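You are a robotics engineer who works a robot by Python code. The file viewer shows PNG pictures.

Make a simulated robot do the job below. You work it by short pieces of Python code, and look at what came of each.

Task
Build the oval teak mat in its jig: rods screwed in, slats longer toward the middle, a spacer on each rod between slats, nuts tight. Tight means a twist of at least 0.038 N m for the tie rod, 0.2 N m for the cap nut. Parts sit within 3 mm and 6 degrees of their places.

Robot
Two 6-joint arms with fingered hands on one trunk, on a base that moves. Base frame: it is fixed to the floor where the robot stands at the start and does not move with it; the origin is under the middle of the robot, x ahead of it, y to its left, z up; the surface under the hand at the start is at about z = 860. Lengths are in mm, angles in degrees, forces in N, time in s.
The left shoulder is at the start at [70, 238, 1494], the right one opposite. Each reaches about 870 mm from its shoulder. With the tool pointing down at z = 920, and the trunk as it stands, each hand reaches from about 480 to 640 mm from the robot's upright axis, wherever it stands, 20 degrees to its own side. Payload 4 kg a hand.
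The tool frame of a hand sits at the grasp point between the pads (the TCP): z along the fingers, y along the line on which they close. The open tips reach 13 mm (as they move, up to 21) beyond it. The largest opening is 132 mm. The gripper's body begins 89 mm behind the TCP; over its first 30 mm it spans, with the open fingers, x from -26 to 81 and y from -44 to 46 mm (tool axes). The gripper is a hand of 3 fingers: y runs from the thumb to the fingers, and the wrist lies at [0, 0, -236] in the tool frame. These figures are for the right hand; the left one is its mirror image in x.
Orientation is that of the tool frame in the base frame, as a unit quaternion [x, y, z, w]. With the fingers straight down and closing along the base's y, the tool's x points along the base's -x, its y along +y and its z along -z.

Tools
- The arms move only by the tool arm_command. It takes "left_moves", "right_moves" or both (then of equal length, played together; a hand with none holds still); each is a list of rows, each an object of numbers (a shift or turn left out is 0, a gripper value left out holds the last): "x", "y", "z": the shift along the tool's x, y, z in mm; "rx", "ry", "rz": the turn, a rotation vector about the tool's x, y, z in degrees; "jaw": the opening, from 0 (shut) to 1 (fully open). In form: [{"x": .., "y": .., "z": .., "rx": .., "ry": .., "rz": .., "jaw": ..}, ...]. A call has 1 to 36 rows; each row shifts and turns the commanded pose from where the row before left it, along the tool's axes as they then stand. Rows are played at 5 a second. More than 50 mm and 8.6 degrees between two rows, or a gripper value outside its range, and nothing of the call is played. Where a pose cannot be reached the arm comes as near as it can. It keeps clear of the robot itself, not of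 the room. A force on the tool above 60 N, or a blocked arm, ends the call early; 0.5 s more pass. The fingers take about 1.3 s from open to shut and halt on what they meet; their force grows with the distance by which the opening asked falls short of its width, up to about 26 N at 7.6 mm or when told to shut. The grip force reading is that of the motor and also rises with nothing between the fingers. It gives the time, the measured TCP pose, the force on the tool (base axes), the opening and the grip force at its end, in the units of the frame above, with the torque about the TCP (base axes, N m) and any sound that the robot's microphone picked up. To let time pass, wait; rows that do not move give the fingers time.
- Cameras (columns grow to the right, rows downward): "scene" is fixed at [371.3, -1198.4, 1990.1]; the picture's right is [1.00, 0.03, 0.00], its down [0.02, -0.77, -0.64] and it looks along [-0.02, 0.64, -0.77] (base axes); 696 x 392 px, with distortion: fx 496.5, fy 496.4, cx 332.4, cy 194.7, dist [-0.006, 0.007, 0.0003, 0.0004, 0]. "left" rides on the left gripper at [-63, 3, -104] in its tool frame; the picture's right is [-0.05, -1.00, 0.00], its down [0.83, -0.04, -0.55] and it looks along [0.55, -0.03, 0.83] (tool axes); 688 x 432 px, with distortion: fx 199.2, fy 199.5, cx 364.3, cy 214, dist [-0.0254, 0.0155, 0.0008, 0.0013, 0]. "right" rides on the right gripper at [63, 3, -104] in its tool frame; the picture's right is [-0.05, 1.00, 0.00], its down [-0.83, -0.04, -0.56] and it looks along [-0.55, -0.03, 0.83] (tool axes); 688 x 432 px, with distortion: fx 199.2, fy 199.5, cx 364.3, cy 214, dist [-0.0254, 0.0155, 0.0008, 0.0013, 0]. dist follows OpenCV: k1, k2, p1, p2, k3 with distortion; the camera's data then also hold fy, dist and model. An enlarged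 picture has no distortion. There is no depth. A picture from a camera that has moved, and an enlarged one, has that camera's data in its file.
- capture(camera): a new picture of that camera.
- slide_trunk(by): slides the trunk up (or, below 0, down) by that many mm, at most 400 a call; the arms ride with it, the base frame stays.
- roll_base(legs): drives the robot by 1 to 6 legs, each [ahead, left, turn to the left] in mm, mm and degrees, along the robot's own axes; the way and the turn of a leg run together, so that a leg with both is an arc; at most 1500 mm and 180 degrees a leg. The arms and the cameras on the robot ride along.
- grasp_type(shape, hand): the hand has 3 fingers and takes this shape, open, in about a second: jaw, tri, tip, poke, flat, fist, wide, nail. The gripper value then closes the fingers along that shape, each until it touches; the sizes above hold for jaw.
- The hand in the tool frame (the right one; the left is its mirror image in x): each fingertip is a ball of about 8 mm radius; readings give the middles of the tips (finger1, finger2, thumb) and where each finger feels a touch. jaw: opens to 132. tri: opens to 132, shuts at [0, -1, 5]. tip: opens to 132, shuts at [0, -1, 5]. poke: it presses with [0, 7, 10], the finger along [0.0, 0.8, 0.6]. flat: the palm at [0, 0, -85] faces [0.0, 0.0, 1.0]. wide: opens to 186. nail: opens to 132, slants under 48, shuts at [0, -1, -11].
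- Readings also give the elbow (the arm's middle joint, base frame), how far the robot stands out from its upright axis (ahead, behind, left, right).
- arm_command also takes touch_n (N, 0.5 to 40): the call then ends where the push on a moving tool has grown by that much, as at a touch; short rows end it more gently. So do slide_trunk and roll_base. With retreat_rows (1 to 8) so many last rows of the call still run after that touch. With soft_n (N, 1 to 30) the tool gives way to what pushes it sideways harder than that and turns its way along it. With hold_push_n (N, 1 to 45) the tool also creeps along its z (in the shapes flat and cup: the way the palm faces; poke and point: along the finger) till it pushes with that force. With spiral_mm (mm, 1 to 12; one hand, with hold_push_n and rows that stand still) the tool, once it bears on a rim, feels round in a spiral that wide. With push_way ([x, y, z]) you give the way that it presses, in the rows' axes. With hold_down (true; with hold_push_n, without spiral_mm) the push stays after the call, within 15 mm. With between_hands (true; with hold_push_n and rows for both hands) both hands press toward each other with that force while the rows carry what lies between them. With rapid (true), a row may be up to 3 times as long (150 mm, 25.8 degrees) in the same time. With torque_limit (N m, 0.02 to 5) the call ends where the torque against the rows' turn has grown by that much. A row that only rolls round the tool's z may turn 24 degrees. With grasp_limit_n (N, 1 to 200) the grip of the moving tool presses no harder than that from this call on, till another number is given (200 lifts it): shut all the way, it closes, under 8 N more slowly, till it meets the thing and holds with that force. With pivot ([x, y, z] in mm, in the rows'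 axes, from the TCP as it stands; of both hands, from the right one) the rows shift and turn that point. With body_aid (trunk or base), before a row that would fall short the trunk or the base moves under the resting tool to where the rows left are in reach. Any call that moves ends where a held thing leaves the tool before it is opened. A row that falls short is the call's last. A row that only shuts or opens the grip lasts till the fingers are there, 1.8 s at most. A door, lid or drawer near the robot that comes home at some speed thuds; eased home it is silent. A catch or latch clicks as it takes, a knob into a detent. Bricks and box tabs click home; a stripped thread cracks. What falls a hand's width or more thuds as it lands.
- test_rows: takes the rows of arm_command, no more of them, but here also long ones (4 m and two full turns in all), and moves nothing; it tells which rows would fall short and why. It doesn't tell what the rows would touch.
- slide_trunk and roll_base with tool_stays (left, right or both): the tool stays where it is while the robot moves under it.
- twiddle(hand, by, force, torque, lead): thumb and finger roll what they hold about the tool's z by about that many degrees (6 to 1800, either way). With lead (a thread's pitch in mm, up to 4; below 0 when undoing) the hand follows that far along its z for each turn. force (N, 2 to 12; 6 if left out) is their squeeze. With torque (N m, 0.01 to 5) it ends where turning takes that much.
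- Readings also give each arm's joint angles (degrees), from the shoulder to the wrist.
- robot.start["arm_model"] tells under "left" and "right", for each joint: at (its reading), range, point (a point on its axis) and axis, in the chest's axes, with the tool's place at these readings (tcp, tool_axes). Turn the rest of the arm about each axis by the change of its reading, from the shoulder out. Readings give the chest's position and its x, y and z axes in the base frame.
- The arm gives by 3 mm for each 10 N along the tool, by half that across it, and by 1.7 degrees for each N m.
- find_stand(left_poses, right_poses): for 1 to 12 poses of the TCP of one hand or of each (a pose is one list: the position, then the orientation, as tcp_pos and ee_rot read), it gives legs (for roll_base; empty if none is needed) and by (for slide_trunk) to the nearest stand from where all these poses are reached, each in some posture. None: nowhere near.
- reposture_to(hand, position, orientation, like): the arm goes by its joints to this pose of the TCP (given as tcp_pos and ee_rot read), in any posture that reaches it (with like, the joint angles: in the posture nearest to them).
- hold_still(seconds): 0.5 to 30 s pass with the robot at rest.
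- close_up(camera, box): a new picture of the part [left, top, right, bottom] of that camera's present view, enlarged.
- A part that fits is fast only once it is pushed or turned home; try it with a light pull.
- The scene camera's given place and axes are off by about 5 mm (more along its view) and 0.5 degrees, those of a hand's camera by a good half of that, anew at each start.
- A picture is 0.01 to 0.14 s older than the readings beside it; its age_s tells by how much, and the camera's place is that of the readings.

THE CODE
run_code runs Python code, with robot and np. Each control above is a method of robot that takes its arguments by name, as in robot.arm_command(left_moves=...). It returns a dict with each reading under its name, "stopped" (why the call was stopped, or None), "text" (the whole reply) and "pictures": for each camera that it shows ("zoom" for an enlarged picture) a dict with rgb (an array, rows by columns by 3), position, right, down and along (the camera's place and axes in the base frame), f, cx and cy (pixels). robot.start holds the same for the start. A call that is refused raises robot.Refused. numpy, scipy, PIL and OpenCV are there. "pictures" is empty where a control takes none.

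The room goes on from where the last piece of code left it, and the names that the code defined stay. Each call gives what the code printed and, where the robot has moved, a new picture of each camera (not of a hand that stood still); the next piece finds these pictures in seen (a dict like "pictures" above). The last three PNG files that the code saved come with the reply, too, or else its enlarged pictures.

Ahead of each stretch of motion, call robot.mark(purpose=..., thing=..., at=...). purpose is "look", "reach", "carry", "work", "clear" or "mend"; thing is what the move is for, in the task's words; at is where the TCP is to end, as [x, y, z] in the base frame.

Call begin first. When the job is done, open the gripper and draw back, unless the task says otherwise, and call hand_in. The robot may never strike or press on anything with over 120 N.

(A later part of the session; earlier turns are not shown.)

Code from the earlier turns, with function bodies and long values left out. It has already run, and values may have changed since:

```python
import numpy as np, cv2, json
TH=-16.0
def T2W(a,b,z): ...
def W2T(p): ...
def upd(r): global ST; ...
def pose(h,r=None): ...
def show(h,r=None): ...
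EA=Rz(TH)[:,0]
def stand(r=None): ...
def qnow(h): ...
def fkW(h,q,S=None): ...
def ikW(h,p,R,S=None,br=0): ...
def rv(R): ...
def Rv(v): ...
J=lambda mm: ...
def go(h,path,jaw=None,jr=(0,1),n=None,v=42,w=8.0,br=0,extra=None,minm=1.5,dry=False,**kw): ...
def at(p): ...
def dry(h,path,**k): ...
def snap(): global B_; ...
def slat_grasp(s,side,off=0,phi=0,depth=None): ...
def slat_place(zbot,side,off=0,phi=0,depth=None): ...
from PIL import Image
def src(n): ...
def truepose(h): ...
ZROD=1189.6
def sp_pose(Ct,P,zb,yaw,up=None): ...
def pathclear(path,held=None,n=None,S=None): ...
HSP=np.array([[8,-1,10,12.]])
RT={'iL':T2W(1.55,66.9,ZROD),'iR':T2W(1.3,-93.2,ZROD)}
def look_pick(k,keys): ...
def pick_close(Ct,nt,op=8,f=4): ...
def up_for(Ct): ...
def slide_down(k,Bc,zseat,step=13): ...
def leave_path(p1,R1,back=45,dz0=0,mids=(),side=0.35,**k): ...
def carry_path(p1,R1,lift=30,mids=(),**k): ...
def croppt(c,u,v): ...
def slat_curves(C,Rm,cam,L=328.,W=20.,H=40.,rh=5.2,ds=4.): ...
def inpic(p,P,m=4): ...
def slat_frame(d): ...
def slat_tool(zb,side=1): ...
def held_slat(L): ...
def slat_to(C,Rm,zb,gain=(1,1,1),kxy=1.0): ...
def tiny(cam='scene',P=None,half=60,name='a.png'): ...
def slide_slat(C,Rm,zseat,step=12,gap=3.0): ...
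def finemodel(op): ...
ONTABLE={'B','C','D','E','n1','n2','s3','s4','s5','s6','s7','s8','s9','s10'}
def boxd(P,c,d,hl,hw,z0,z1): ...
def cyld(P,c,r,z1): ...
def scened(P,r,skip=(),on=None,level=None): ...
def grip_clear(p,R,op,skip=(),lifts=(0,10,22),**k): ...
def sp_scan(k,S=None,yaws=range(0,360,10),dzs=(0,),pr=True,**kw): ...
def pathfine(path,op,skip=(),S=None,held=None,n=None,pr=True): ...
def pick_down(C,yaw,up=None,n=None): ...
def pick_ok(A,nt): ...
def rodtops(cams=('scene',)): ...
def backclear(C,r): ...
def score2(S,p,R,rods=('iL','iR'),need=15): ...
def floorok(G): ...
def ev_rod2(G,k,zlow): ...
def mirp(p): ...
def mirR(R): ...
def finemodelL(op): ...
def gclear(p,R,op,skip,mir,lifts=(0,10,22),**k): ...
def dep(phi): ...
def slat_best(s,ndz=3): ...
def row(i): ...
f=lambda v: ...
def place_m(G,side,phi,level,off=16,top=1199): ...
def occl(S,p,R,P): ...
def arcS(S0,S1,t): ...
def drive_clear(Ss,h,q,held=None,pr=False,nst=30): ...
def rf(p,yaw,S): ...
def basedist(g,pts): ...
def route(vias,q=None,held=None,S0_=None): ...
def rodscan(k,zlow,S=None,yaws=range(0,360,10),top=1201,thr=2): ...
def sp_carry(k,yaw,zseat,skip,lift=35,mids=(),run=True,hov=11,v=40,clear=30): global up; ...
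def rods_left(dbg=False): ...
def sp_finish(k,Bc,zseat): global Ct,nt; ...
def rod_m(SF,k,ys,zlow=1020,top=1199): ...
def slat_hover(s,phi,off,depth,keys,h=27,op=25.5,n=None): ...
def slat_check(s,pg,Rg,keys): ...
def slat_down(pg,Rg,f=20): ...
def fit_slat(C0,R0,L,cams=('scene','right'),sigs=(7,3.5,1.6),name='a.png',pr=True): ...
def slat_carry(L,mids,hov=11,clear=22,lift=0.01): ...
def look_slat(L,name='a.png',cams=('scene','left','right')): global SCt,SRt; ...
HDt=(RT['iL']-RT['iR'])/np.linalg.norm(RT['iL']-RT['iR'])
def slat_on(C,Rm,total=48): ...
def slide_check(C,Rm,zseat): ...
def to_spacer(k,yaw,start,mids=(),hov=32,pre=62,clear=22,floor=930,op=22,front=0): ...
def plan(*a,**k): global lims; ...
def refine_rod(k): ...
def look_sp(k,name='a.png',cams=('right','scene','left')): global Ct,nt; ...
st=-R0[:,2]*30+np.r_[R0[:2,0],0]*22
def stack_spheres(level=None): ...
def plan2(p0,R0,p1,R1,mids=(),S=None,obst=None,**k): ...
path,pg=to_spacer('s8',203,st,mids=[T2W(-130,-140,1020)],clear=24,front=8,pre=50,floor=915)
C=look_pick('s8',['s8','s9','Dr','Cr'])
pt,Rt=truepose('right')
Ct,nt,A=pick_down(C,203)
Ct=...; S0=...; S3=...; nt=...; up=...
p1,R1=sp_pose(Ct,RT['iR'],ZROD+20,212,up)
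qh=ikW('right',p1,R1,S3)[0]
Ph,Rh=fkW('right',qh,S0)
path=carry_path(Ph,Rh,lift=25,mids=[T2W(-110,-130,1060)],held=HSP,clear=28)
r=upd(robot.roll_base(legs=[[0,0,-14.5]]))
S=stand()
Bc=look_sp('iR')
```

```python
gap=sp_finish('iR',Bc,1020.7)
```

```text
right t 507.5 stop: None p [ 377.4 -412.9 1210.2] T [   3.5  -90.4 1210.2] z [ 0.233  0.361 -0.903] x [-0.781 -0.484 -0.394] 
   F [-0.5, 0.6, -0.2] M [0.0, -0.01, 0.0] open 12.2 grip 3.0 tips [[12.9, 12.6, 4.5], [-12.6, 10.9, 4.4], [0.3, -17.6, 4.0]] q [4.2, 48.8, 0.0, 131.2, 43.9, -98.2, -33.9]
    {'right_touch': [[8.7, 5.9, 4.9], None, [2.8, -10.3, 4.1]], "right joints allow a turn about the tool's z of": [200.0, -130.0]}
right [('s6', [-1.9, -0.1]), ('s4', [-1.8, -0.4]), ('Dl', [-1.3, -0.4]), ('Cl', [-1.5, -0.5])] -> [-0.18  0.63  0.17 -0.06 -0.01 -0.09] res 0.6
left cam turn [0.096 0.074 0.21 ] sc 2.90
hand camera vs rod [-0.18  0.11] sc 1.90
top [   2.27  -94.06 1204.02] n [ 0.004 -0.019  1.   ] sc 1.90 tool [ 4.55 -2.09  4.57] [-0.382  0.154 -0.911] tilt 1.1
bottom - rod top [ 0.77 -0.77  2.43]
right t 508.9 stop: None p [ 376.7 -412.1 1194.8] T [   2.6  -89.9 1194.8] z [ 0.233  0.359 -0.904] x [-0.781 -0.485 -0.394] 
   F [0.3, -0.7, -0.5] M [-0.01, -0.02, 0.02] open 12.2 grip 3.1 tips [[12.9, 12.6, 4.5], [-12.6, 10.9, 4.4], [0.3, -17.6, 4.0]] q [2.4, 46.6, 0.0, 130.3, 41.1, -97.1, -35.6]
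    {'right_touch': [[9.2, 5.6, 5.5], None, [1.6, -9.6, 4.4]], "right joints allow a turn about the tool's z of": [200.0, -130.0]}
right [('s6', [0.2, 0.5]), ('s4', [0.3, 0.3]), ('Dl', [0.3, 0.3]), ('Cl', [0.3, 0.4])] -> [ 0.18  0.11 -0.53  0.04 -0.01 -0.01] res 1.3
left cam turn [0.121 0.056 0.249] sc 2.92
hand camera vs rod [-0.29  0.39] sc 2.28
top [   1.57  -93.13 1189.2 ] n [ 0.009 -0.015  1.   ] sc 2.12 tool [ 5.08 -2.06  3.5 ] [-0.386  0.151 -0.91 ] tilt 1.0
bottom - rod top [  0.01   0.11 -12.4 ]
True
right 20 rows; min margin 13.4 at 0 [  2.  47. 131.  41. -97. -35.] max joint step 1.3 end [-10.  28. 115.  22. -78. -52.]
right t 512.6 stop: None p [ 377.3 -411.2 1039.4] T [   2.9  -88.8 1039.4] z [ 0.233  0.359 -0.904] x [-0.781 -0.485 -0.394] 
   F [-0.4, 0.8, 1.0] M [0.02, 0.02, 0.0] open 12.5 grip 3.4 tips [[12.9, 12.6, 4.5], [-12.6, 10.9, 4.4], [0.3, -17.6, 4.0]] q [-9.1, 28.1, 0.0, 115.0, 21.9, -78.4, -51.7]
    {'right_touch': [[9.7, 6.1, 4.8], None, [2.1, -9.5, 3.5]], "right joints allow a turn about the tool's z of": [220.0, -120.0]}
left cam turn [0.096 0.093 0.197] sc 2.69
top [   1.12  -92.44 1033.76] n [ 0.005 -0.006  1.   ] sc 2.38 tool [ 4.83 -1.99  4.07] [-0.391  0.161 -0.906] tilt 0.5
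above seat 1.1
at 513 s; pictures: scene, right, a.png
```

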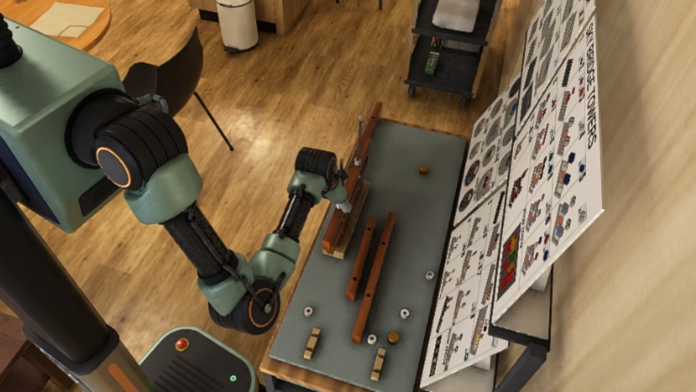

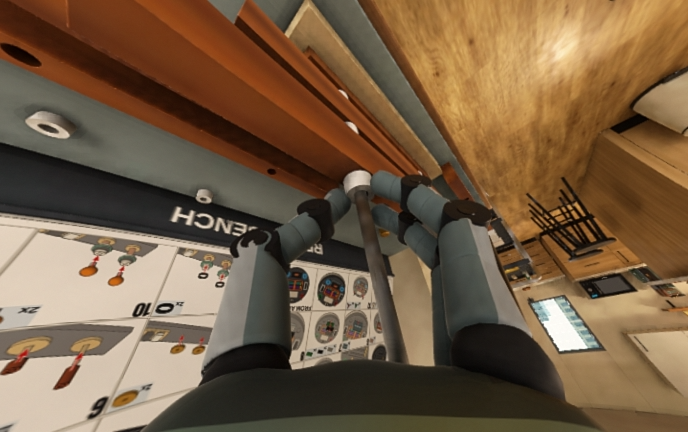

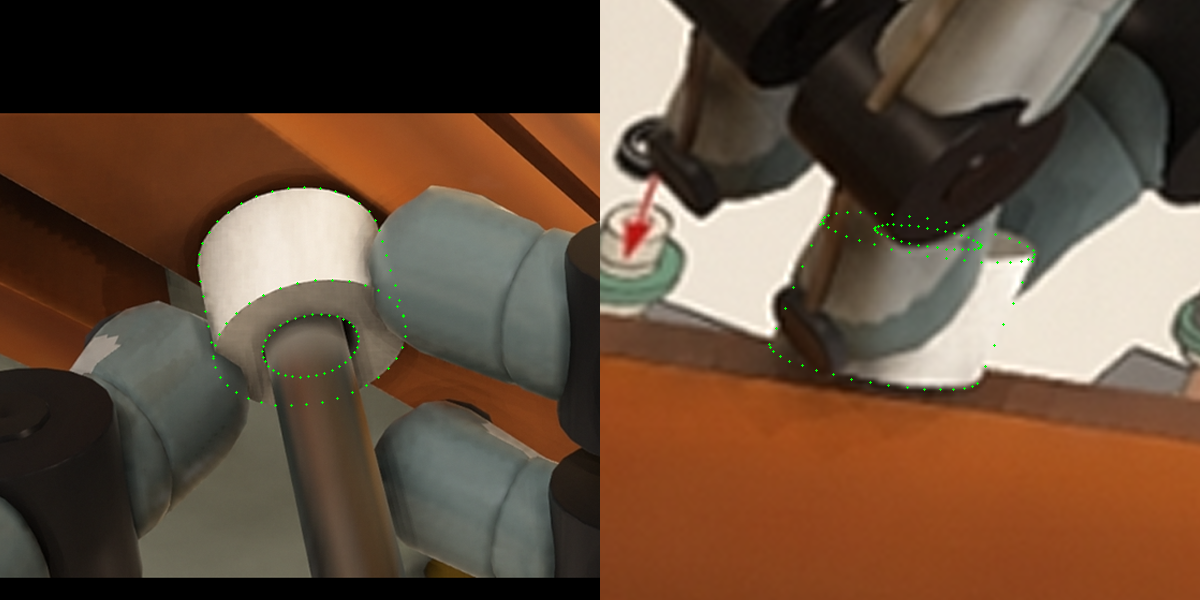

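```python
S0=stand(); g0=np.r_[W2T(np.r_[S0[:2],0])[:2],S0[2]-TH]; print(g0)
for ph,dp in((-10,9.5),(-12,10),(-14,10.5),(-16,11)):
    p,R=slat_grasp('C',1,14,ph,dp); print(ph,dp,[np.round(grip_clear(p+EA*da,R,23.5,('C',))[0],1) for da in(0,1)],'thumb depth %.1f'%(912.3-(p+R@[0,-17,4.2])[2]))
def place_all(S_,phs,level,off=14,pitch=0):
    out=[]
    for ph in phs:
        ms=[]
        for z in np.linspace(1200,876.7+52*level,3):
            p,R=slat_place(z,1,off,ph,10); D=Rv(np.cross(HDt,[0,0,1.])*pitch); ms.append(score2(S_[None],p,D@R,need=0)[0])
        out.append(round(min(ms),1))
    return out
for dpsi in(11,12,13,14,15,16):
    S_=S0+[0,0,dpsi,0]; print(dpsi,place_all(S_,(-13,-11,-9,-7),3),'sagged',place_all(S_,(-13,-11,-9,-7),3,pitch=3),score2(S_[None],*slat_grasp('C',1,14,-12,10)).round(1))
```

```text
[-438.99157127 -460.43910602   76.5       ]
-10 9.5 [np.float64(1.2), np.float64(2.1)] thumb depth 6.3
-12 10 [np.float64(1.9), np.float64(2.8)] thumb depth 6.2
-14 10.5 [np.float64(2.6), np.float64(3.4)] thumb depth 6.1
-16 11 [np.float64(3.3), np.float64(4.1)] thumb depth 6.0
11 [np.float64(-0.4), np.float64(-1.7), np.float64(-3.1), np.float64(-4.6)] sagged [np.float64(6.1), np.float64(4.6), np.float64(3.1), np.float64(1.4)] [15.]
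12 [np.float64(2.9), np.float64(1.5), np.float64(-0.0), np.float64(-1.6)] sagged [np.float64(9.1), np.float64(8.7), np.float64(7.0), np.float64(5.2)] [14.3]
13 [np.float64(6.8), np.float64(5.3), np.float64(3.7), np.float64(1.9)] sagged [np.float64(6.3), np.float64(6.8), np.float64(7.5), np.float64(8.3)] [13.7]
14 [np.float64(6.7), np.float64(7.3), np.float64(7.9), np.float64(6.4)] sagged [np.float64(2.3), np.float64(3.1), np.float64(4.0), np.float64(4.9)] [13.]
15 [np.float64(3.1), np.float64(3.8), np.float64(4.6), np.float64(5.5)] sagged [np.float64(-99.0), np.float64(-99.0), np.float64(-4.0), np.float64(-1.1)] [12.4]
16 [np.float64(-99.0), np.float64(-4.0), np.float64(-1.2), np.float64(0.6)] sagged [np.float64(-99.0), np.float64(-99.0), np.float64(-99.0), np.float64(-99.0)] [11.8]
at 513 s; pictures: none, as the robot has not moved
```

```python
for n in ['upd','pose','show','stand','leg_to','at','wz','J','Rdown','Rsp','ikW','seg','cat','go','check','dry','wrow','shift','move_true','plan2','leave_path','carry_path','pathclear','pathfine','arcS']:
    try: src(n)
    except Exception as e: print(n,e)
```

```text
at 513 s; pictures: none, as the robot has not moved
```

```python
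for n in ['slat_grasp','slat_place','slat_dir','slat_hover','slat_down','fit_slat','slat_frame','slat_tool','held_slat','slat_carry','look_slat','slat_to','slat_on','slide_check','slide_slat']:
    try: src(n)
    except Exception as e: print(n,e)
```

```text
at 513 s; pictures: none, as the robot has not moved
```

```python
for n in ['to_spacer','look_pick','pick_down','pick_ok','pick_close','sp_carry','look_sp','sp_finish','sp_grasp','sp_pose','up_for','rf','SW','score','score2','rod_m','place_m','place_all','rodscan','sp_scan','drive_clear','route']:
    try: src(n)
    except Exception as e: print(n,e)
```

```text
at 513 s; pictures: none, as the robot has not moved
```

```python
for n in ['upd','pose','show','stand','leg_to','at','wz','J','Rdown','Rsp','ikW','seg','cat','go','check','dry','wrow','shift','move_true','plan2','leave_path','carry_path','pathclear','pathfine','arcS']:
    try: print(src(n))
    except Exception as e: print(n,e)
```

```text
code15: def upd(r):
    global ST
    ST=r; LOG.append({k:v for k,v in r.items() if k not in('pictures',)}); return r

code15: def pose(h,r=None):
    r=r or ST; return np.array(r[h+'_tcp_pos'],float),Rot.from_quat(r[h+'_ee_rot']).as_matrix()

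code15: def show(h,r=None):
    r=r or ST; p,R=pose(h,r)
    print(h,'t',r['clock'],'stop:',r['stopped'],'p',p,'T',W2T(p).round(1),'z',R[:,2].round(3),'x',R[:,0].round(3),'\n   F',r[h+'_force'],'M',r[h+'_moment'],'open',r[h+'_opening'],'grip',r[h+'_grasp_force'],'tips',r[h+'_fingertips'],'q',r[h+'_joint angles'])
    ex={k:v for k,v in r.items() if k not in robot.start and k!='pictures'}
    if ex: print('   ',ex)

code21: def stand(r=None):
    r=r or ST; x,y,hd=r['robot x, y, heading']; return np.array([x,y,hd,r['chest position'][2]-1494.4])

code15: def leg_to(x,y,hd):
    x0,y0,h0=ST['robot x, y, heading']; th=np.radians(hd-h0)
    d=Rz(-h0)@np.array([x-x0,y-y0,0])
    if abs(th)>1e-6: d=Rz(-np.degrees(th)/2)@d*(th/2)/np.sin(th/2)
    return [round(float(d[0]),1),round(float(d[1]),1),round(float(hd-h0),2)]

code26: def at(p): return [round(float(x),1) for x in p]

code26: def wz(p,z): return np.array([p[0],p[1],z],float)

code26: J=lambda mm: float(np.clip(mm/132.,0,1))

code11: def Rdown(yaw):  # yaw of the tool's x axis in the horizontal plane
    c,s=np.cos(np.radians(yaw)),np.sin(np.radians(yaw)); x=np.array([c,s,0]); z=np.array([0,0,-1.]); return np.column_stack([x,np.cross(z,x),z])

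code94: def Rsp(yaw,up=None):
    """leaning grip; tool x points (horizontally) along yaw, the wrist leans that way"""
    up=UPT if up is None else up
    ex=np.array([1.,0,0]); ex=ex-up*(ex@up); ex/=np.linalg.norm(ex); ey=np.cross(up,ex)
    return Rz(yaw)@np.array([ex,ey,up])

code21: def ikW(h,p,R,S=None,br=0):
    S=stand() if S is None else S; q,m=evalS(h,S,p,R)[br]; return q[0],m[0]

code21: def seg(pts,R0,R1,a=0,b=1,yaw=None):
    """Bezier through control pts; turn between u=a..b; yaw: total turn about the vertical, given explicitly"""
    P=bez(pts,UU); w=np.clip((UU-a)/(b-a),0,1) if (a,b)==(0,1) else sm(UU,a,b)
    if yaw is None: d=rv(R0.T@R1); RR=[R0@Rv(d*t) for t in w]
    else: d=rv((Rz(yaw)@R0).T@R1); RR=[Rz(yaw*t)@R0@Rv(d*t) for t in w]
    return P,np.array(RR)

code21: def cat(*segs): return np.concatenate([s[0] for s in segs]),np.concatenate([s[1] for s in segs])

code26: def go(h,path,jaw=None,jr=(0,1),n=None,v=42,w=8.0,br=0,extra=None,minm=1.5,dry=False,**kw):
    p,R=pose(h); ps=timing(path,n,v,w); q,m=check(h,ps,br=br)
    assert len(ps)+len(extra or [])<=36,len(ps)
    assert m.min()>minm,m.round(1)
    rows=torows(p,R,ps,None if jaw is None else (J(ST[h+'_opening']) if not isinstance(jaw,tuple) else J(jaw[0]),J(jaw) if not isinstance(jaw,tuple) else J(jaw[1])),jr)+(extra or [])
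    if dry: return rows
    r=upd(robot.arm_command(**{h+'_moves':rows},**kw)); show(h); p2,R2=pose(h)
    print('   err',(Rz(-TH)@(p2-ps[-1][0])).round(1),(Rz(-TH)@rv(R2@ps[-1][1].T)).round(2)); return r

code21: def check(h,poses,S=None,br=0,pr=True):
    S=stand() if S is None else S; Rb=Rz(-S[2])
    q,m=ikB(h,np.array([Rb@(p-[S[0],S[1],S[3]])-CH0 for p,R in poses]),np.array([Rb@R for p,R in poses]))[br]
    if pr: print(h,len(poses),'rows; min margin %.1f at %d'%(m.min(),m.argmin()),q[m.argmin()].round(),'max joint step',np.abs(np.diff(q,axis=0)).max().round(1) if len(q)>1 else 0,'end',q[-1].round())
    return q,m

code42: def dry(h,path,**k):
    p,R=pose(h); t=robot.test_rows(**{h+'_moves':torows(p,R,timing(path,**k))})['text'].split('\n')[0]; print(t); return t.startswith('every')

code47: def wrow(h,dw,**k):
    p,R=pose(h); d=R.T@np.asarray(dw,float); return dict(x=round(float(d[0]),3),y=round(float(d[1]),3),z=round(float(d[2]),3),**k)

code129: def shift(dw,n=None,v=10,extra=None,**kw):
    n=n or max(2,int(np.ceil(np.linalg.norm(dw)/v+0.7))); w=np.ones(n); w[0]=w[-1]=0.6; w/=w.sum()
    r=upd(robot.arm_command(right_moves=[wrow('right',np.asarray(dw)*a) for a in w]+(extra or []),**kw)); show('right'); return r

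code114: def move_true(h,ptgt,Rtgt=None,n=None,v=15,w=4,jaw=None,extra=None,**kw):
    """straight move from the camera-measured pose to the target"""
    pt,Rt=truepose(h); Rtgt=Rt if Rtgt is None else Rtgt
    path=seg([pt,ptgt],Rt,Rtgt); ps=timing(path,n,v,w); q,m=check(h,ps); assert m.min()>0.5
    rows=torows(pt,Rt,ps,None if jaw is None else (J(jaw[0]),J(jaw[1])))+(extra or [])
    r=upd(robot.arm_command(**{h+'_moves':rows},**kw)); show(h); return r

code210: def plan2(p0,R0,p1,R1,mids=(),S=None,obst=None,**k):
    S=stand() if S is None else S
    return _plan2(p0,R0,p1,R1,mids,S=S,obst=np.vstack([RODR,RODL,stack_spheres()]) if obst is None else obst,**k)

code141: def leave_path(p1,R1,back=45,dz0=0,mids=(),side=0.35,**k):
    p0,R0=pose('right'); p0=p0+[0,0,dz0]; pa=p0-R0[:,2]*back+np.r_[R0[:2,0],0]*back*side
    return cat(seg([p0,pa],R0,R0),plan2(pa,R0,p1,R1,mids,**k))

code141: def carry_path(p1,R1,lift=30,mids=(),**k):
    p0,R0=pose('right'); pa=p0+[0,0,lift]
    return cat(seg([p0,pa],R0,R0),plan2(pa,R0,p1,R1,mids,**k))

code125: def pathclear(path,held=None,n=None,S=None):
    S=stand() if S is None else S; ps=timing(path,n); q,m=check('right',ps,S); C_,r_=armspheres('right',*fkWB('right',q,S),held)
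    d=rodclear(C_,r_).min(1); print('rod clear',d.round()); print('tcp',[W2T(p).round().astype(int).tolist() for p,R in ps[::2]]); return ps

code161: def pathfine(path,op,skip=(),S=None,held=None,n=None,pr=True):
    S=stand() if S is None else S; ps=timing(path,n or 30); M=finemodel(op); M=M if held is None else np.vstack([M,held]); out=[]
    for p,R in ps:
        d=scened(p+M[:,:3]@R.T,M[:,3],skip); k=min(d,key=d.get); out.append('%s:%.0f'%(k,d[k]))
    if pr: print(' '.join(out))

code175: def arcS(S0,S1,t):
    th=S1[2]-S0[2]; d=Rz(-S0[2])@np.r_[S1[:2]-S0[:2],0]
    if abs(th)>1e-6: d=Rz(-th/2)@d*np.radians(th/2)/np.sin(np.radians(th/2))
    a=th*t; d=d*t
    if abs(a)>1e-6: d=Rz(a/2)@d*np.sin(np.radians(a)/2)/(np.radians(a)/2)
    return np.r_[S0[:2]+(Rz(S0[2])@d)[:2],S0[2]+a,S0[3]]
at 513 s; pictures: none, as the robot has not moved
```

```python
for n in ['slat_grasp','slat_place','slat_dir','slat_hover','slat_down','fit_slat','slat_frame','slat_tool','held_slat','slat_carry','look_slat','slat_to','slat_on','slide_check','slide_slat']:
    try: print(src(n))
    except Exception as e: print(n,e)
```

```text
code100: def slat_grasp(s,side,off=0,phi=0,depth=None):
    depth=depth or 10+abs(phi)/6; d=slat_dir(s); R=slat_R(d,side,phi); return wz(T2W(*SLC[s],0)-d*side*off,ZT+40-depth)-R@BALL,R

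code100: def slat_place(zbot,side,off=0,phi=0,depth=None):
    depth=depth or 10+abs(phi)/6; R=slat_R(HD,side,phi); return wz(HC-HD*side*off,zbot+40-depth)-R@BALL,R

code96: def slat_dir(s):
    if s=='E': return EB
    d=X[s+'l']-X[s+'r']; return d/np.linalg.norm(d)

code191: def slat_hover(s,phi,off,depth,keys,h=27,op=25.5,n=None):
    pg,Rg=slat_grasp(s,1,off,phi,depth); pt,Rt=truepose('right'); hov=pg+[0,0,h]
    ps=timing(seg([pt,wz(hov,max(hov[2],pt[2])),hov],Rt,Rg),n,v=22,w=4); check('right',ps)
    r=upd(robot.arm_command(right_moves=torows(pt,Rt,ps)+[{}])); show('right'); return slat_check(s,pg,Rg,keys)

code191: def slat_down(pg,Rg,f=20):
    pt,Rt=truepose('right'); d=pg-pt
    ps=[(pt+d*[a,a,w],Rt@Rv(rv(Rt.T@Rg)*a)) for a,w in((1,0.14),(1,0.4),(1,0.66),(1,0.88),(1,1))]
    r=upd(robot.arm_command(right_moves=torows(pt,Rt,ps)+[{}],touch_n=4)); show('right')
    if r['stopped'] is None:
        r=upd(robot.arm_command(right_moves=[{'jaw':0.0},{},{}],grasp_limit_n=f)); show('right'); return True

code194: def fit_slat(C0,R0,L,cams=('scene','right'),sigs=(7,3.5,1.6),name='a.png',pr=True):
    ps=[]; isr=[]
    for c in cams:
        a=line_pics(c,C0-R0[:,0]*L/2-R0[:,2]*(10 if c!='left' else 20),C0+R0[:,0]*L/2-R0[:,2]*(10 if c!='left' else 20),70 if c=='right' else None); ps+=a; isr+=[c=='right' and len(cams)>1]*len(a)
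    z=np.zeros(7); mk=lambda z:(C0+R0@z[:3],R0@Rv(z[3:6]*[2,0.5,0.5]))
    for s in sigs:
        GG=[gradim(p,s) for p in ps]; Cc,Rc=mk(z); base=[]
        for p in ps:
            P,T_=slat_curves(Cc,Rc,p['position'],L); k=inpic(p,P,10); base.append(((P[k]-Cc)@Rc,T_[k]@Rc))
        N=sum(len(b[0]) for b in base)
        def f(z):
            C,Rm=mk(z); return -sum(edge_score(p,G,C+(b[0]*[1,1+0.01*z[6]*i,1])@Rm.T,b[1]@Rm.T).sum() for p,G,b,i in zip(ps,GG,base,isr) if len(b[0]))/N+0.002*z[6]**2
        o=minimize(f,z,method='Nelder-Mead',options=dict(xatol=.01,fatol=1e-5,maxfev=1100,initial_simplex=z+np.vstack([np.zeros(7),0.2*s*np.eye(7)]))); z=o.x
    C,Rm=mk(z)
    if pr: print('slat top centre',W2T(C).round(2),'turn (about a,b,z)',(Rz(-TH)@rv(Rm@slat_frame(HDt*np.sign(Rm[:,0]@HDt)).T)).round(2),'moved',z.round(2),'sc %.2f'%-o.fun,len(ps))
    if name:
        sel=[p for p,i in zip(ps,isr) if not i]+[p for p,i in zip(ps,isr) if i][1:3]
        ims=[cv2.resize(overlay(p,(lambda P:P[inpic(p,P)])(slat_curves(C,Rm,p['position'],L)[0])),(516,324)) for p in sel[:9]]
        while len(ims)%3: ims.append(ims[0]*0)
        Image.fromarray(np.vstack([np.hstack(ims[i:i+3]) for i in range(0,len(ims),3)])).save(name)
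    return C,Rm

code154: def slat_frame(d): return np.column_stack([d,np.cross([0,0,1.],d),[0,0,1.]])

code155: def slat_tool(zb,side=1):
    Rm=slat_frame(HDt*side); R=Rm@SRt.T; return wz(HCt,zb+40)-R@SCt,R

code155: def held_slat(L): return np.array([np.r_[SCt+SRt@[x,0,-20],22.5] for x in np.linspace(-L/2+10,L/2-10,15)])

code194: def slat_carry(L,mids,hov=11,clear=22,lift=0.01):
    p1,R1=slat_tool(ZROD+hov); HS=held_slat(L)
    path=carry_path(p1,R1,lift=lift,mids=mids,held=HS,clear=clear,ends=(0.08,0.85),floor=922); ps=pathclear(path,HS); assert dry('right',path)
    q,m=check('right',ps,pr=False); C_,r_=armspheres('right',*fkWB('right',q,stand()),HS); print('back',backclear(C_,r_).min(1).round())
    print([(W2T(p+R@(SCt+SRt@[-L/2,0,-40]))[[0,2]].round().tolist(),W2T(p+R@(SCt+SRt@[L/2,0,-40]))[[0,2]].round().tolist()) for p,R in ps]); return path

code195: def look_slat(L,name='a.png',cams=('scene','left','right')):
    global SCt,SRt
    snap(); refine('scene',KS,pr=False); refine('right',KH,pr=True)
    if 'left' in cams: rods_left()
    pt,Rt=truepose('right'); C,Rm=fit_slat(pt+Rt@SCt,Rt@SRt,L,cams=cams,sigs=(5,2.8,1.5),name=name); SCt=Rt.T@(C-pt); SRt=Rt.T@Rm
    s=np.sign(Rm[:,0]@HDt)
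    for k,x in(('iL',80*s),('iR',-80*s)): print('  ',k,'hole bottom - rod top',(Rz(-TH)@(C+Rm@[x,0,-40]-RT[k])).round(2),'hole top',(Rz(-TH)@(C+Rm@[x,0,0]-RT[k])).round(2))
    print('   in tool',SCt.round(2),rv(SRt@np.diag([1,-1,-1])).round(2)); return C,Rm

code157: def slat_to(C,Rm,zb,gain=(1,1,1),kxy=1.0):
    """tool pose that brings the slat's bottom centre onto the rods' middle at height zb"""
    pt,Rt=truepose('right'); s=np.sign(Rm[:,0]@HDt); w=Rz(-TH)@rv(slat_frame(HDt*s)@Rm.T); D=Rv(Rz(TH)@(w*gain))
    Bc=C-40*Rm[:,2]; Bt=wz(Bc+(HCt-Bc)*kxy,zb); return Bt+D@(pt-Bc),D@Rt

code197: def slat_on(C,Rm,total=48):
    pt,Rt=truepose('right'); p1,R1=slat_to(C,Rm,ZROD+2.2,gain=(0.8,0.5,0.8),kxy=0.8)
    ds=[2,3,4]+[5]*int((total-9)/5); ps=[(p1,R1)]+[(p1-[0,0,d],R1) for d in np.cumsum(ds)]; q,m=check('right',ps); assert m.min()>1
    r=upd(robot.arm_command(right_moves=torows(pt,Rt,ps),touch_n=4)); show('right'); return r['stopped'] is None

code198: def slide_check(C,Rm,zseat):
    pt,Rt=truepose('right'); p1,R1=slat_to(C,Rm,zseat+3,gain=(0.7,0.5,0.5),kxy=0.7); e=rv(Rt.T@R1); ps=[(pt+(p1-pt)*a,Rt@Rv(e*a)) for a in np.linspace(0,1,9)]
    q,m=check('right',ps); C_,r_=armspheres('right',*fkWB('right',q,stand())); d=rodclear(C_,r_); print(d.min(1).round(),d.argmin(1)); return d.min()

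code159: def slide_slat(C,Rm,zseat,step=12,gap=3.0):
    pt,Rt=truepose('right'); p1,R1=slat_to(C,Rm,zseat+gap,gain=(0.7,0.5,0.5),kxy=0.7); dz=abs(p1[2]-pt[2])
    n=int(np.ceil(dz/step))+3; kk=np.arange(n); w=np.minimum(1,np.minimum((kk+1)/2.5,(n-kk)/4.)); u=np.cumsum(w)/w.sum(); e=rv(Rt.T@R1)
    ps=[(pt+(p1-pt)*a,Rt@Rv(e*a)) for a in u]; q,m=check('right',ps); assert m.min()>1
    r=upd(robot.arm_command(right_moves=torows(pt,Rt,ps)+[{},{}])); show('right')
at 513 s; pictures: none, as the robot has not moved
```

```python
for n in ['to_spacer','look_pick','pick_down','pick_ok','pick_close','sp_carry','look_sp','sp_finish','sp_grasp','sp_pose','up_for','rf','SW','score','score2','rod_m','place_m','place_all','rodscan','sp_scan','drive_clear','route']:
    try: print(src(n))
    except Exception as e: print(n,e)
```

```text
code201: def to_spacer(k,yaw,start,mids=(),hov=32,pre=62,clear=22,floor=930,op=22,front=0):
    pg,Rg=sp_grasp(X[k],yaw); p0,R0=pose('right'); pa=p0+start; pb=pg+[0,0,pre]-EA*front*2
    path=cat(seg([p0,pa],R0,R0),plan2(pa,R0,pb,Rg,mids,clear=clear,floor=floor),seg([pb,pg+[0,0,hov]-EA*front],Rg,Rg))
    ps=pathclear(path); pathfine(path,op,(k,)); assert dry('right',path); return path,pg

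code133: def look_pick(k,keys):
    snap(); refine('right',keys,search=3); pt,Rt=truepose('right')
    p=zc('right',X[k]); z,sc=fit_free(p,X[k],(0,0,9.49,4.74,12)); C=X[k]+[z[0],z[1],0]; print(k,W2T(C).round(2),z.round(2),round(sc,2))
    Image.fromarray(overlay(p,tube_curves(C,np.array([0,0,1.]),p['position'])[0][::2])).save('a.png')
    return C

code163: def pick_down(C,yaw,up=None,n=None):
    pg,Rg=sp_grasp(C,yaw,up=up); pt,Rt=truepose('right'); pg=pg-[0,0,0.3]; d=pg-pt
    n=n or (4 if abs(d[2])<30 else 6); ps=timing(seg([pt,pt+d*[1,1,0.3],pg],Rt,Rg),n); q,m=check('right',ps); assert m.min()>0.5
    r=upd(robot.arm_command(right_moves=torows(pt,Rt,ps)+[{},{}])); show('right')
    snap(); pt,Rt=truepose('right')
    Ct,nt,C2,n_=held_tube(Rt.T@(C-pt),Rt.T@[0,0,1.],cams=('right',),starts=((0,0),)); A=Ct-1.5*nt
    print('grip point in tool',A.round(2),'off',(A-PA).round(2),'high by %.2f'%((PA-A)@nt),'F',ST['right_mean force']); return Ct,nt,A

code163: def pick_ok(A,nt):
    d=A-PA; hz=d-nt*(d@nt); return np.linalg.norm(hz)<2.2 and -(d@nt)<1.6

code134: def pick_close(Ct,nt,op=8,f=4):
    r=upd(robot.arm_command(right_moves=[{'jaw':J(op)},{},{}],grasp_limit_n=f)); show('right')
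    snap(); Ct,nt,C2,n_=held_tube(Ct,nt,cams=('right',),starts=((0,0),))
    for t in ST['right_fingertips']:
        d=np.array(t)-Ct; print('  tip height over top %.1f  from axis %.1f'%(d@nt,np.linalg.norm(d-nt*(d@nt))))
    return Ct,nt

code183: def sp_carry(k,yaw,zseat,skip,lift=35,mids=(),run=True,hov=11,v=40,clear=30):
    global up
    up=up_for(Ct); print('up',up.round(3),'off %.1f deg'%np.degrees(np.arccos(up@nt)))
    p1,R1=sp_pose(Ct,RT[k],ZROD+hov,yaw,up)
    path=carry_path(p1,R1,lift=lift,mids=mids,held=HSP,clear=clear,ends=(0.08,0.8)); ps=pathclear(path,HSP); pathfine(path,12,skip); assert dry('right',path)
    q,m=check('right',[(p1-[0,0,t],R1) for t in np.linspace(0,ZROD+hov-zseat,20)]); assert m.min()>1.5
    robot.mark(purpose='carry',thing='spacer',at=at(sp_pose(Ct,RT[k],zseat,yaw,up)[0]))
    return path

code206: def look_sp(k,name='a.png',cams=('right','scene','left')):
    global Ct,nt
    snap(); refine('scene',KS,pr=False); refine('right',KH,pr=True); rods_left(); z=refine_rod(k); VC['right'][0]+=z[0]
    pt,Rt=truepose('right')
    if occl(stand()[None],pt,Rt,RT[k])[0]<-3: cams=tuple(c for c in cams if c!='scene')
    Ct,nt,C,n_=held_tube(Ct,nt,starts=((0,0),),name=name,cams=cams); Bc=C-12*n_; e=Rz(-TH)@(Bc-RT[k]); print('bottom - rod top',e.round(2)); return Bc

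code185: def sp_finish(k,Bc,zseat):
    global Ct,nt
    Bc,ok=thread_on(k,Bc); print(ok)
    if ok:
        slide_down(k,Bc,zseat-1.0)
        snap(); refine('scene',KS,pr=False); refine('right',KH,pr=False); rods_left(); Ct,nt,C,n_=held_tube(Ct,nt,starts=((0,0),),cams=('right','left')); print('above seat %.1f'%(C[2]-12-zseat)); return C[2]-12-zseat

code122: def sp_grasp(C,yaw,zb=None,up=None):
    R=Rsp(yaw,UPT2 if up is None else up); return wz(C,(ZT if zb is None else zb)+10.5)-R@PA,R

code125: def sp_pose(Ct,P,zb,yaw,up=None):
    R=Rsp(yaw,UPT2 if up is None else up); return wz(P,zb+12)-R@Ct,R

code135: def up_for(Ct):
    u=np.array([-35,15.5,-89.])-Ct; return u/np.linalg.norm(u)

code175: def rf(p,yaw,S): return np.r_[S[:2],0]+Rz(S[2])@np.array(p,float),Rsp(yaw+S[2],UPT2)

code96: def SW(g,dz=0): 
    g=np.atleast_2d(g); return np.c_[(np.c_[g[:,:2],np.zeros(len(g))]@Rz(TH).T+JC)[:,:2],g[:,2]+TH,np.zeros(len(g))+dz]

code96: def score(S,p,R,rods=('iL','iR'),skip=0,need=15):
    q,m=evalS('right',S,p,R)[0]; C,r=armspheres('right',*fkWS('right',q,S)); cl=rodclear(C,r,rods)[:,skip:].min(1)
    return np.minimum(m,(cl-need)/2+5),q,cl

code167: def score2(S,p,R,rods=('iL','iR'),need=15):
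    q,m=evalS('right',S,p,R)[0]; out=m.copy(); k=m>-2
    if k.any():
        C,r=armspheres('right',*fkWS('right',q[k],S[k])); cl=rodclear(C,r,rods).min(1) if rods else np.full(k.sum(),99.); bk=backclear(C[:,10:],r[10:]).min(1)
        out[k]=np.minimum(np.minimum(m[k],(cl-need)/2+5),(bk-15)/2+5)
    return out

code186: def rod_m(SF,k,ys,zlow=1020,top=1199):
    o='iL' if k=='iR' else 'iR'; return np.array([np.min([score2(SF,*sp_grasp(RT[k],y,z),rods=(o,),need=8) for z in np.linspace(top,zlow,3)],0) for y in ys])

code171: def place_m(G,side,phi,level,off=16,top=1199):
    S=SW(G); m=score2(S,*slat_place(top,side,off,phi,dep(phi)),need=0); k=m>0
    for z in np.linspace(top,876.7+52*level,3)[1:]:
        if k.any(): m[k]=np.minimum(m[k],score2(S[k],*slat_place(z,side,off,phi,dep(phi)),need=0))
    return m

code215: def place_all(S_,phs,level,off=14,pitch=0):
    out=[]
    for ph in phs:
        ms=[]
        for z in np.linspace(1200,876.7+52*level,3):
            p,R=slat_place(z,1,off,ph,10); D=Rv(np.cross(HDt,[0,0,1.])*pitch); ms.append(score2(S_[None],p,D@R,need=0)[0])
        out.append(round(min(ms),1))
    return out

code180: def rodscan(k,zlow,S=None,yaws=range(0,360,10),top=1201,thr=2):
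    S=stand() if S is None else S; o='iL' if k=='iR' else 'iR'
    for y in yaws:
        m=min(score2(S[None],*sp_grasp(RT[k],y,z),rods=(o,),need=8)[0] for z in np.linspace(top,zlow,4))
        if m>thr: print('  ',k,y,round(m,1),ikW('right',*sp_grasp(RT[k],y,top),S)[0].round(),'occl',occl(S[None],*sp_grasp(RT[k],y,top),RT[k]).round())

code160: def sp_scan(k,S=None,yaws=range(0,360,10),dzs=(0,),pr=True,**kw):
    S=stand() if S is None else S; out=[]
    for y in yaws:
        p,R=sp_grasp(X[k],y); d,w=grip_clear(p,R,22,(k,),**kw)
        ms=[min(score((S*[1,1,1,0]+[0,0,0,dz])[None],p+[0,0,l],R)[0][0] for l in(0,25)) for dz in dzs]; out.append((y,d,w,ms))
        if pr and max(ms)>0: print(y,'clear %.1f %s'%(d,w),np.round(ms,1))
    return out

code175: def drive_clear(Ss,h,q,held=None,pr=False,nst=30):
    out=[]
    for A_,B2 in zip(Ss[:-1],Ss[1:]):
        for t in np.linspace(0,1,nst):
            S=arcS(A_,B2,t); C,r=armspheres(h,*fkWB(h,q[None],S),held); g=np.r_[W2T(np.r_[S[:2],0])[:2],S[2]-TH]
            d=scened(C[0],r); d.pop('back'); d.pop('shelf'); out.append([rodclear(C,r).min(),backclear(C,r).min(),min(d.values()),baseclear(g)[0],floorok(g[None])[0]])
    out=np.array(out)
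    if pr: print(out[::3].round().T)
    return out.min(0)

code177: def route(vias,q=None,held=None,S0_=None):
    Ss=[stand() if S0_ is None else S0_]+[SW(v)[0] for v in vias]; ds=[]
    for A_,B2 in zip(Ss[:-1],Ss[1:]):
        for t in np.linspace(0,1,20):
            S=arcS(A_,B2,t); ds.append(basedist(np.r_[W2T(np.r_[S[:2],0])[:2],S[2]-TH],FO))
    print(vias,'floor',np.min(ds,0).round(),'right',drive_clear(Ss,'right',qnow('right') if q is None else q,held).round(),'left',drive_clear(Ss,'left',qnow('left')).round()); return Ss
at 513 s; pictures: none, as the robot has not moved
```

```python
for n in ['_plan2','slat_check','slat_R','stack_spheres','scened','finemodel','backclear','rodclear','snap','refine','truepose','thread_on','slide_down','timing','torows','dep']:
    try: print(src(n))
    except Exception as e: print(n,e)
show('right'); print(stand(),W2T(np.r_[stand()[:2],0]))
snap()
print(type(seen),seen.keys())
Image.fromarray(robot.capture(camera='scene')['pictures']['scene']['rgb']).resize((1392,784)).save('a.png')
```

```text
code141: def plan2(p0,R0,p1,R1,mids=(),S=None,held=None,clear=30,floor=922,obst=None,**k):
    S=stand() if S is None else S; qa=ikW('right',p0,R0,S)[0]; qb=ikW('right',p1,R1,S)[0]; inits=[None]; out=[]
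    obst=np.vstack([RODR,RODL,other_spheres('left',S)]) if obst is None else obst
    for m in mids:
        Rm=R0@Rv(rv(R0.T@R1)*0.5); pm=m if not isinstance(m,tuple) else m[0]; Rm=Rm if not isinstance(m,tuple) else m[1]
        qm,mm=ikW('right',pm,Rm,S)
        if mm>-30: inits.append(np.array([(qa+qm)/2,qm,(qm+qb)/2]))
    for ini in inits:
        s=io.StringIO()
        with contextlib.redirect_stdout(s): pa=plan('right',p0,R0,p1,R1,held=held,obst=obst,floor=floor,clear=clear,init=ini,S=S,**k)
        t=s.getvalue().split(); ob=float(t[t.index('obst')+1]); q,m=check('right',timing(pa),S,pr=False)
        c=cost(pa,42,8.0)[-1]+max(0,clear-4-ob)*0.5+max(0,2-m.min())*5; print('  ',s.getvalue().strip(),'m %.1f cost %.1f'%(m.min(),c)); out.append((c,pa))
    return min(out,key=lambda a:a[0])[1]

code191: def slat_check(s,pg,Rg,keys):
    snap(); refine('right',keys); pt,Rt=truepose('right'); d=slat_dir(s); nn=np.cross(d,[0,0,1.]); c=T2W(*SLC[s],0)
    C,Rm=fit_slat(wz(c,912.3),slat_frame(d),LEN[s],cams=('right',),sigs=(3,1.5),name=None)
    offs=[(pt+Rt@np.array(t)-c)@nn for t in ST['right_fingertips']]; print('tips across',np.round(offs,1),'target err',(Rz(-TH)@(pt-pg)).round(1),(Rz(-TH)@rv(Rt@Rg.T)).round(2)); return pg,Rg

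code100: def slat_R(d,side,phi):
    """tool x along side*d; the wrist leans toward the bench front (-a) by phi"""
    x=d*side; return rodr(d,np.radians(-phi))@Rdown(np.degrees(np.arctan2(x[1],x[0])))

code210: def stack_spheres(level=None):
    level=LEVEL if level is None else level; out=[]
    for i,L in enumerate([240,328,380,380,328,240][:level+1]):
        for x in np.linspace(-L/2+10,L/2-10,int(L/32)): out.append(np.r_[wz(HCt,896.7+52*i)+HDt*x,21])
    return np.array(out)

code160: def scened(P,r,skip=(),on=None,level=None):
    out={}; level=LEVEL if level is None else level
    for k in (ONTABLE if on is None else on):
        if k in skip: continue
        if k in LEN: out[k]=boxd(P,T2W(*SLC[k],0),slat_dir(k),LEN[k]/2,10,ZT,ZT+40)
        elif k[0]=='n': out[k]=cyld(P,T2W(*NUT[k],0),13.3,ZT+20)
        else: out[k]=cyld(P,X[k],9.5,ZT+12)
    PT=(P-JC)@Rz(TH); a,z=PT[...,0],P[...,2]
    out['back']=np.minimum(np.where(z>945.5,(287.4+(z-945.5)*0.364-a)*0.94,np.hypot(np.maximum(286.5-a,0),np.maximum(933-z,0))-np.maximum(a-286.5,0)*(z>933)),292-a+1e3*(z>945.5))
    out['shelf']=np.hypot(np.maximum(340-a,0),np.maximum(1250-z,0))
    if 'jig' not in skip:
        out['jig']=boxd(P,HCt,HDt,150,40,ZT,ZT+25)
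        out['stack']=np.min([boxd(P,HCt,HDt,L/2,10,876.7+52*i,916.7+52*i) for i,L in enumerate([240,328,380,380,328,240][:level+1])],0)
    for i,a0 in enumerate((35,192)): out['rack%d'%i]=boxd(P,T2W(a0,-407,0),EB,42,11,ZT,ZT+22)
    return {k:(v-r).min() for k,v in out.items()}

code160: def finemodel(op):
    t=(op+17)/2; P=[]
    for x,s in((12,1),(-12,1),(0,-1)):
        J_=[np.array([x,s*t,4.6,8.]),np.array([x,s*(32+(t-21.5)*0.82),-9,9.3]),np.array([x,s*(48+(t-21.5)*0.32),-40,11]),np.array([x,s*33,-85,12])]
        for a,b in zip(J_[:-1],J_[1:]): P+=[a+(b-a)*u for u in np.linspace(0,1,5)[:-1]]
    return np.vstack([P,handpts('right')[10:]])

code167: def backclear(C,r):
    PT=(C-JC)@Rz(TH); a,b,z=PT[...,0],PT[...,1],C[...,2]
    da=np.where(z<1255,(287.4+np.maximum(0,z-945.5)*0.364-a)*0.94,(335+(z-1255)*0.36-a)*0.94); da=np.minimum(da,np.hypot(np.maximum(335-a,0),z-1255))
    db=np.maximum(np.abs(b+13)-475,0); return np.where(db>0,np.hypot(np.maximum(da,0),db),da)-r

code96: def rodclear(C,r,rods=('iL','iR'),ztop=1190):
    d=[]
    for k in rods:
        dz=np.maximum(0,C[...,2]-ztop); d.append(np.sqrt(((C[...,:2]-X[k][:2])**2).sum(-1)+dz**2)-r-4)
    return np.min(d,0)

code46: def snap():
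    global B_
    for c in CAMS: VC[c]=np.zeros(6)
    B_={c:robot.capture(camera=c)['pictures'][c] for c in CAMS}; return B_

code46: def refine(cam,keys,search=2.5,minin=0.5,sv=(0.4,0.07),pr=True):
    VC[cam]=np.zeros(6); ps=zoomset(cam,B_[cam],keys)
    o=observe(cam,'tmp',ps,keys,X,search,None,cor=lambda p:cc(cam,p),minin=minin)
    if not o: print(cam,'no features'); return
    def f(d):
        r=[]
        for a in o:
            D=CAL[cam]+d; pc=Rv(-D[3:])@(np.linalg.solve(a['Rc'],X[a['key']]-a['pos'])-D[:3]); r+=list((pc[:2]/pc[2]-a['xy'])*pc[2]/0.1)
        return np.r_[r,d[:3]/sv[0],d[3:]/sv[1]]
    s=least_squares(f,np.zeros(6),loss='soft_l1',f_scale=2); VC[cam]=s.x
    if pr: print(cam,[(a['key'],(Rz(-TH)@(a['C']-X[a['key']]))[:2].round(1).tolist()) for a in o],'->',s.x.round(2),'res',np.abs(s.fun[:-6]).max().round(1))

code120: def truepose(h):
    p,R=picpose(h); c0,R0_=camRT(corr(B_[h],CAL[h])); c1_,R1_=camRT(cc(h,B_[h])); D=R1_@np.linalg.inv(R0_)
    return D@(p-c0)+c1_,Rot.from_matrix(D@R).as_matrix()

code138: def thread_on(k,Bc):
    shift(RT[k]+[0,0,3]-Bc,extra=[{}]); Bc=look_sp(k); e=RT[k]-Bc
    if np.linalg.norm(e[:2])>2.2 or e[2]>-1.2: print('not centred'); return Bc,False
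    rows=[wrow('right',[e[0]*0.8,e[1]*0.8,min(0,e[2]+2.0)])]+[wrow('right',[0,0,-d]) for d in(2,3,4,5)]
    r=upd(robot.arm_command(right_moves=rows,touch_n=2.5)); show('right')
    Bc=look_sp(k); return Bc,(r['stopped'] is None and Bc[2]<ZROD-8)

code139: def slide_down(k,Bc,zseat,step=13):
    pt,Rt=truepose('right'); d=wz(RT[k],zseat+1.5)-Bc; d[:2]*=0.7
    q,m=check('right',[(pt+d*t,Rt) for t in np.linspace(0,1,20)]); assert m.min()>1
    n=int(np.ceil(abs(d[2])/step))+3; kk=np.arange(n); w=np.minimum(1,np.minimum((kk+1)/2.5,(n-kk)/4.)); w/=w.sum(); dt=Rt.T@d
    rows=[dict(zip('xyz',(dt*a).round(3).tolist())) for a in w]+[{}]
    r=upd(robot.arm_command(right_moves=rows)); show('right')

code21: def timing(path,n=None,v=42,w=8.0):
    c=cost(path,v,w); n=n or nrows(path,v,w); k=np.arange(n); wt=np.minimum(1,np.minimum((k+1)/2.5,(n-k)/3.0)); s=np.cumsum(wt)/wt.sum()*c[-1]
    P,RR=path; idx=np.interp(s,c,np.arange(len(c))); i=np.minimum(idx.astype(int),len(c)-2); f=idx-i
    return [(P[a]*(1-b)+P[a+1]*b,RR[a]@Rv(rv(RR[a].T@RR[a+1])*b)) for a,b in zip(i,f)]

code21: def torows(p,R,poses,jaw=None,jr=(0,1)):
    rows=[]; n=len(poses)
    for i,(p2,R2) in enumerate(poses):
        d=R.T@(p2-p); w=rv(R.T@R2); row={k:round(float(x),3) for k,x in zip(('x','y','z','rx','ry','rz'),np.r_[d,w])}
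        if jaw is not None:
            t=np.clip(((i+1)/n-jr[0])/(jr[1]-jr[0]),0,1)
            if t>0: row['jaw']=round(float(jaw[0]+(jaw[1]-jaw[0])*t),4)
        rows.append(row); p,R=p2,R2
    return rows

code169: def dep(phi): return 7+abs(phi)*0.32

right t 512.6 stop: None p [ 377.3 -411.2 1039.4] T [   2.9  -88.8 1039.4] z [ 0.233  0.359 -0.904] x [-0.781 -0.485 -0.394] 
   F [-0.4, 0.8, 1.0] M [0.02, 0.02, 0.0] open 12.5 grip 3.4 tips [[12.9, 12.6, 4.5], [-12.6, 10.9, 4.4], [0.3, -17.6, 4.0]] q [-9.1, 28.1, 0.0, 115.0, 21.9, -78.4, -51.7]
    {'right_touch': [[9.7, 6.1, 4.8], None, [2.1, -9.5, 3.5]], "right joints allow a turn about the tool's z of": [220.0, -120.0]}
[-149.9 -646.6   60.5   -3.2] [-438.99157127 -460.43910602    0.        ]
<class 'dict'> dict_keys(['scene', 'right', 'left'])
at 513 s; pictures: a.png
```

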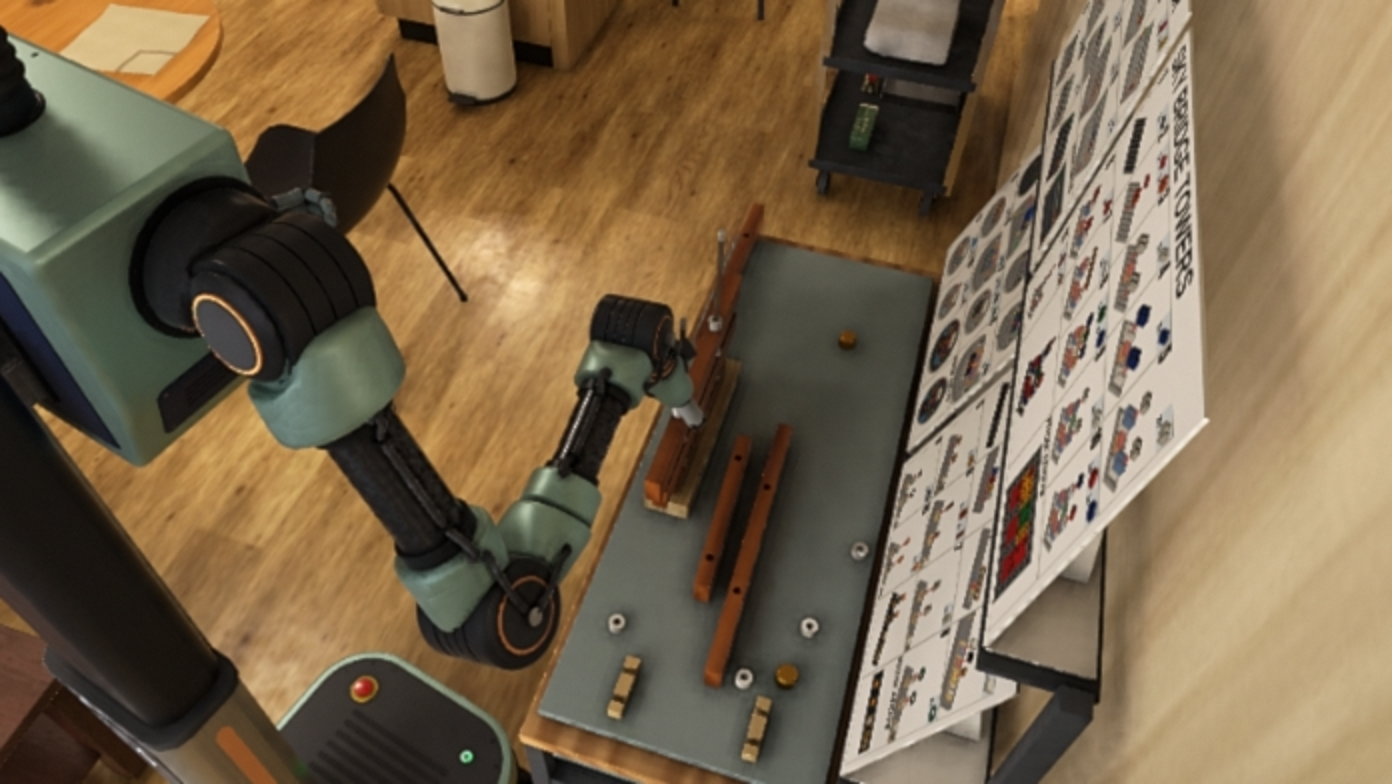

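```python
import linecache
import sys
S0=stand(); S1=S0+[0,0,13.2,0]
pg,Rg=slat_grasp('C',1,13,-12,10); pg=pg+EA*1
qh,mh=ikW('right',pg+[0,0,50],Rg,S1); print(qh.round(),mh)
Ph,Rh=fkW('right',qh,S0); print(W2T(Ph),drive_clear([S0,S1],'right',qh).round())
print(drive_clear([S0,S1],'left',qnow('left')).round())
path=leave_path(Ph,Rh,back=40,side=0.6,clear=26,floor=940,mids=[T2W(20,-260,1080)])
ps=pathclear(path); pathfine(path,22); dry('right',path)
tiny('right',pose('right')[0],80)
```

```text
[-31.  67.  79.  87. -59.  70.] 7.279303536719482
[ 175.62287539 -321.62521374  956.6756374 ] [110.  52.  30.  93.   1.]
[526. 812. 521.  93.   1.]
   plan len 315 rot 156 floor 16.7 back 46 obst 25.9 zmax 1076 m 5.1 cost 19.5
right 23 rows; min margin 5.1 at 16 [-33.  72. 100.  70. -62.  60.] max joint step 9.9 end [-31.  67.  79.  87. -59.  69.]
rod clear [ -9.  15.  28.  30.  33.  37.  44.  52.  60.  73.  88.  94.  94.  98. 107. 119. 136. 156. 178. 202. 226. 239. 241.]
tcp [[-3, -99, 1051], [-18, -146, 1072], [-3, -174, 1067], [18, -193, 1059], [41, -209, 1049], [63, -226, 1036], [84, -244, 1023], [104, -261, 1008], [124, -278, 993], [145, -296, 978], [166, -313, 963], [176, -322, 957]]
stack:12 stack:29 stack:38 stack:36 stack:34 stack:31 stack:29 stack:26 stack:25 stack:24 stack:22 stack:25 stack:30 stack:38 stack:47 stack:57 stack:68 stack:79 stack:86 C:82 C:76 C:70 C:64 C:59 C:56 C:50 C:45 C:42 C:40 C:40
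every row is in reach
at 513 s; pictures: scene, a.png
```

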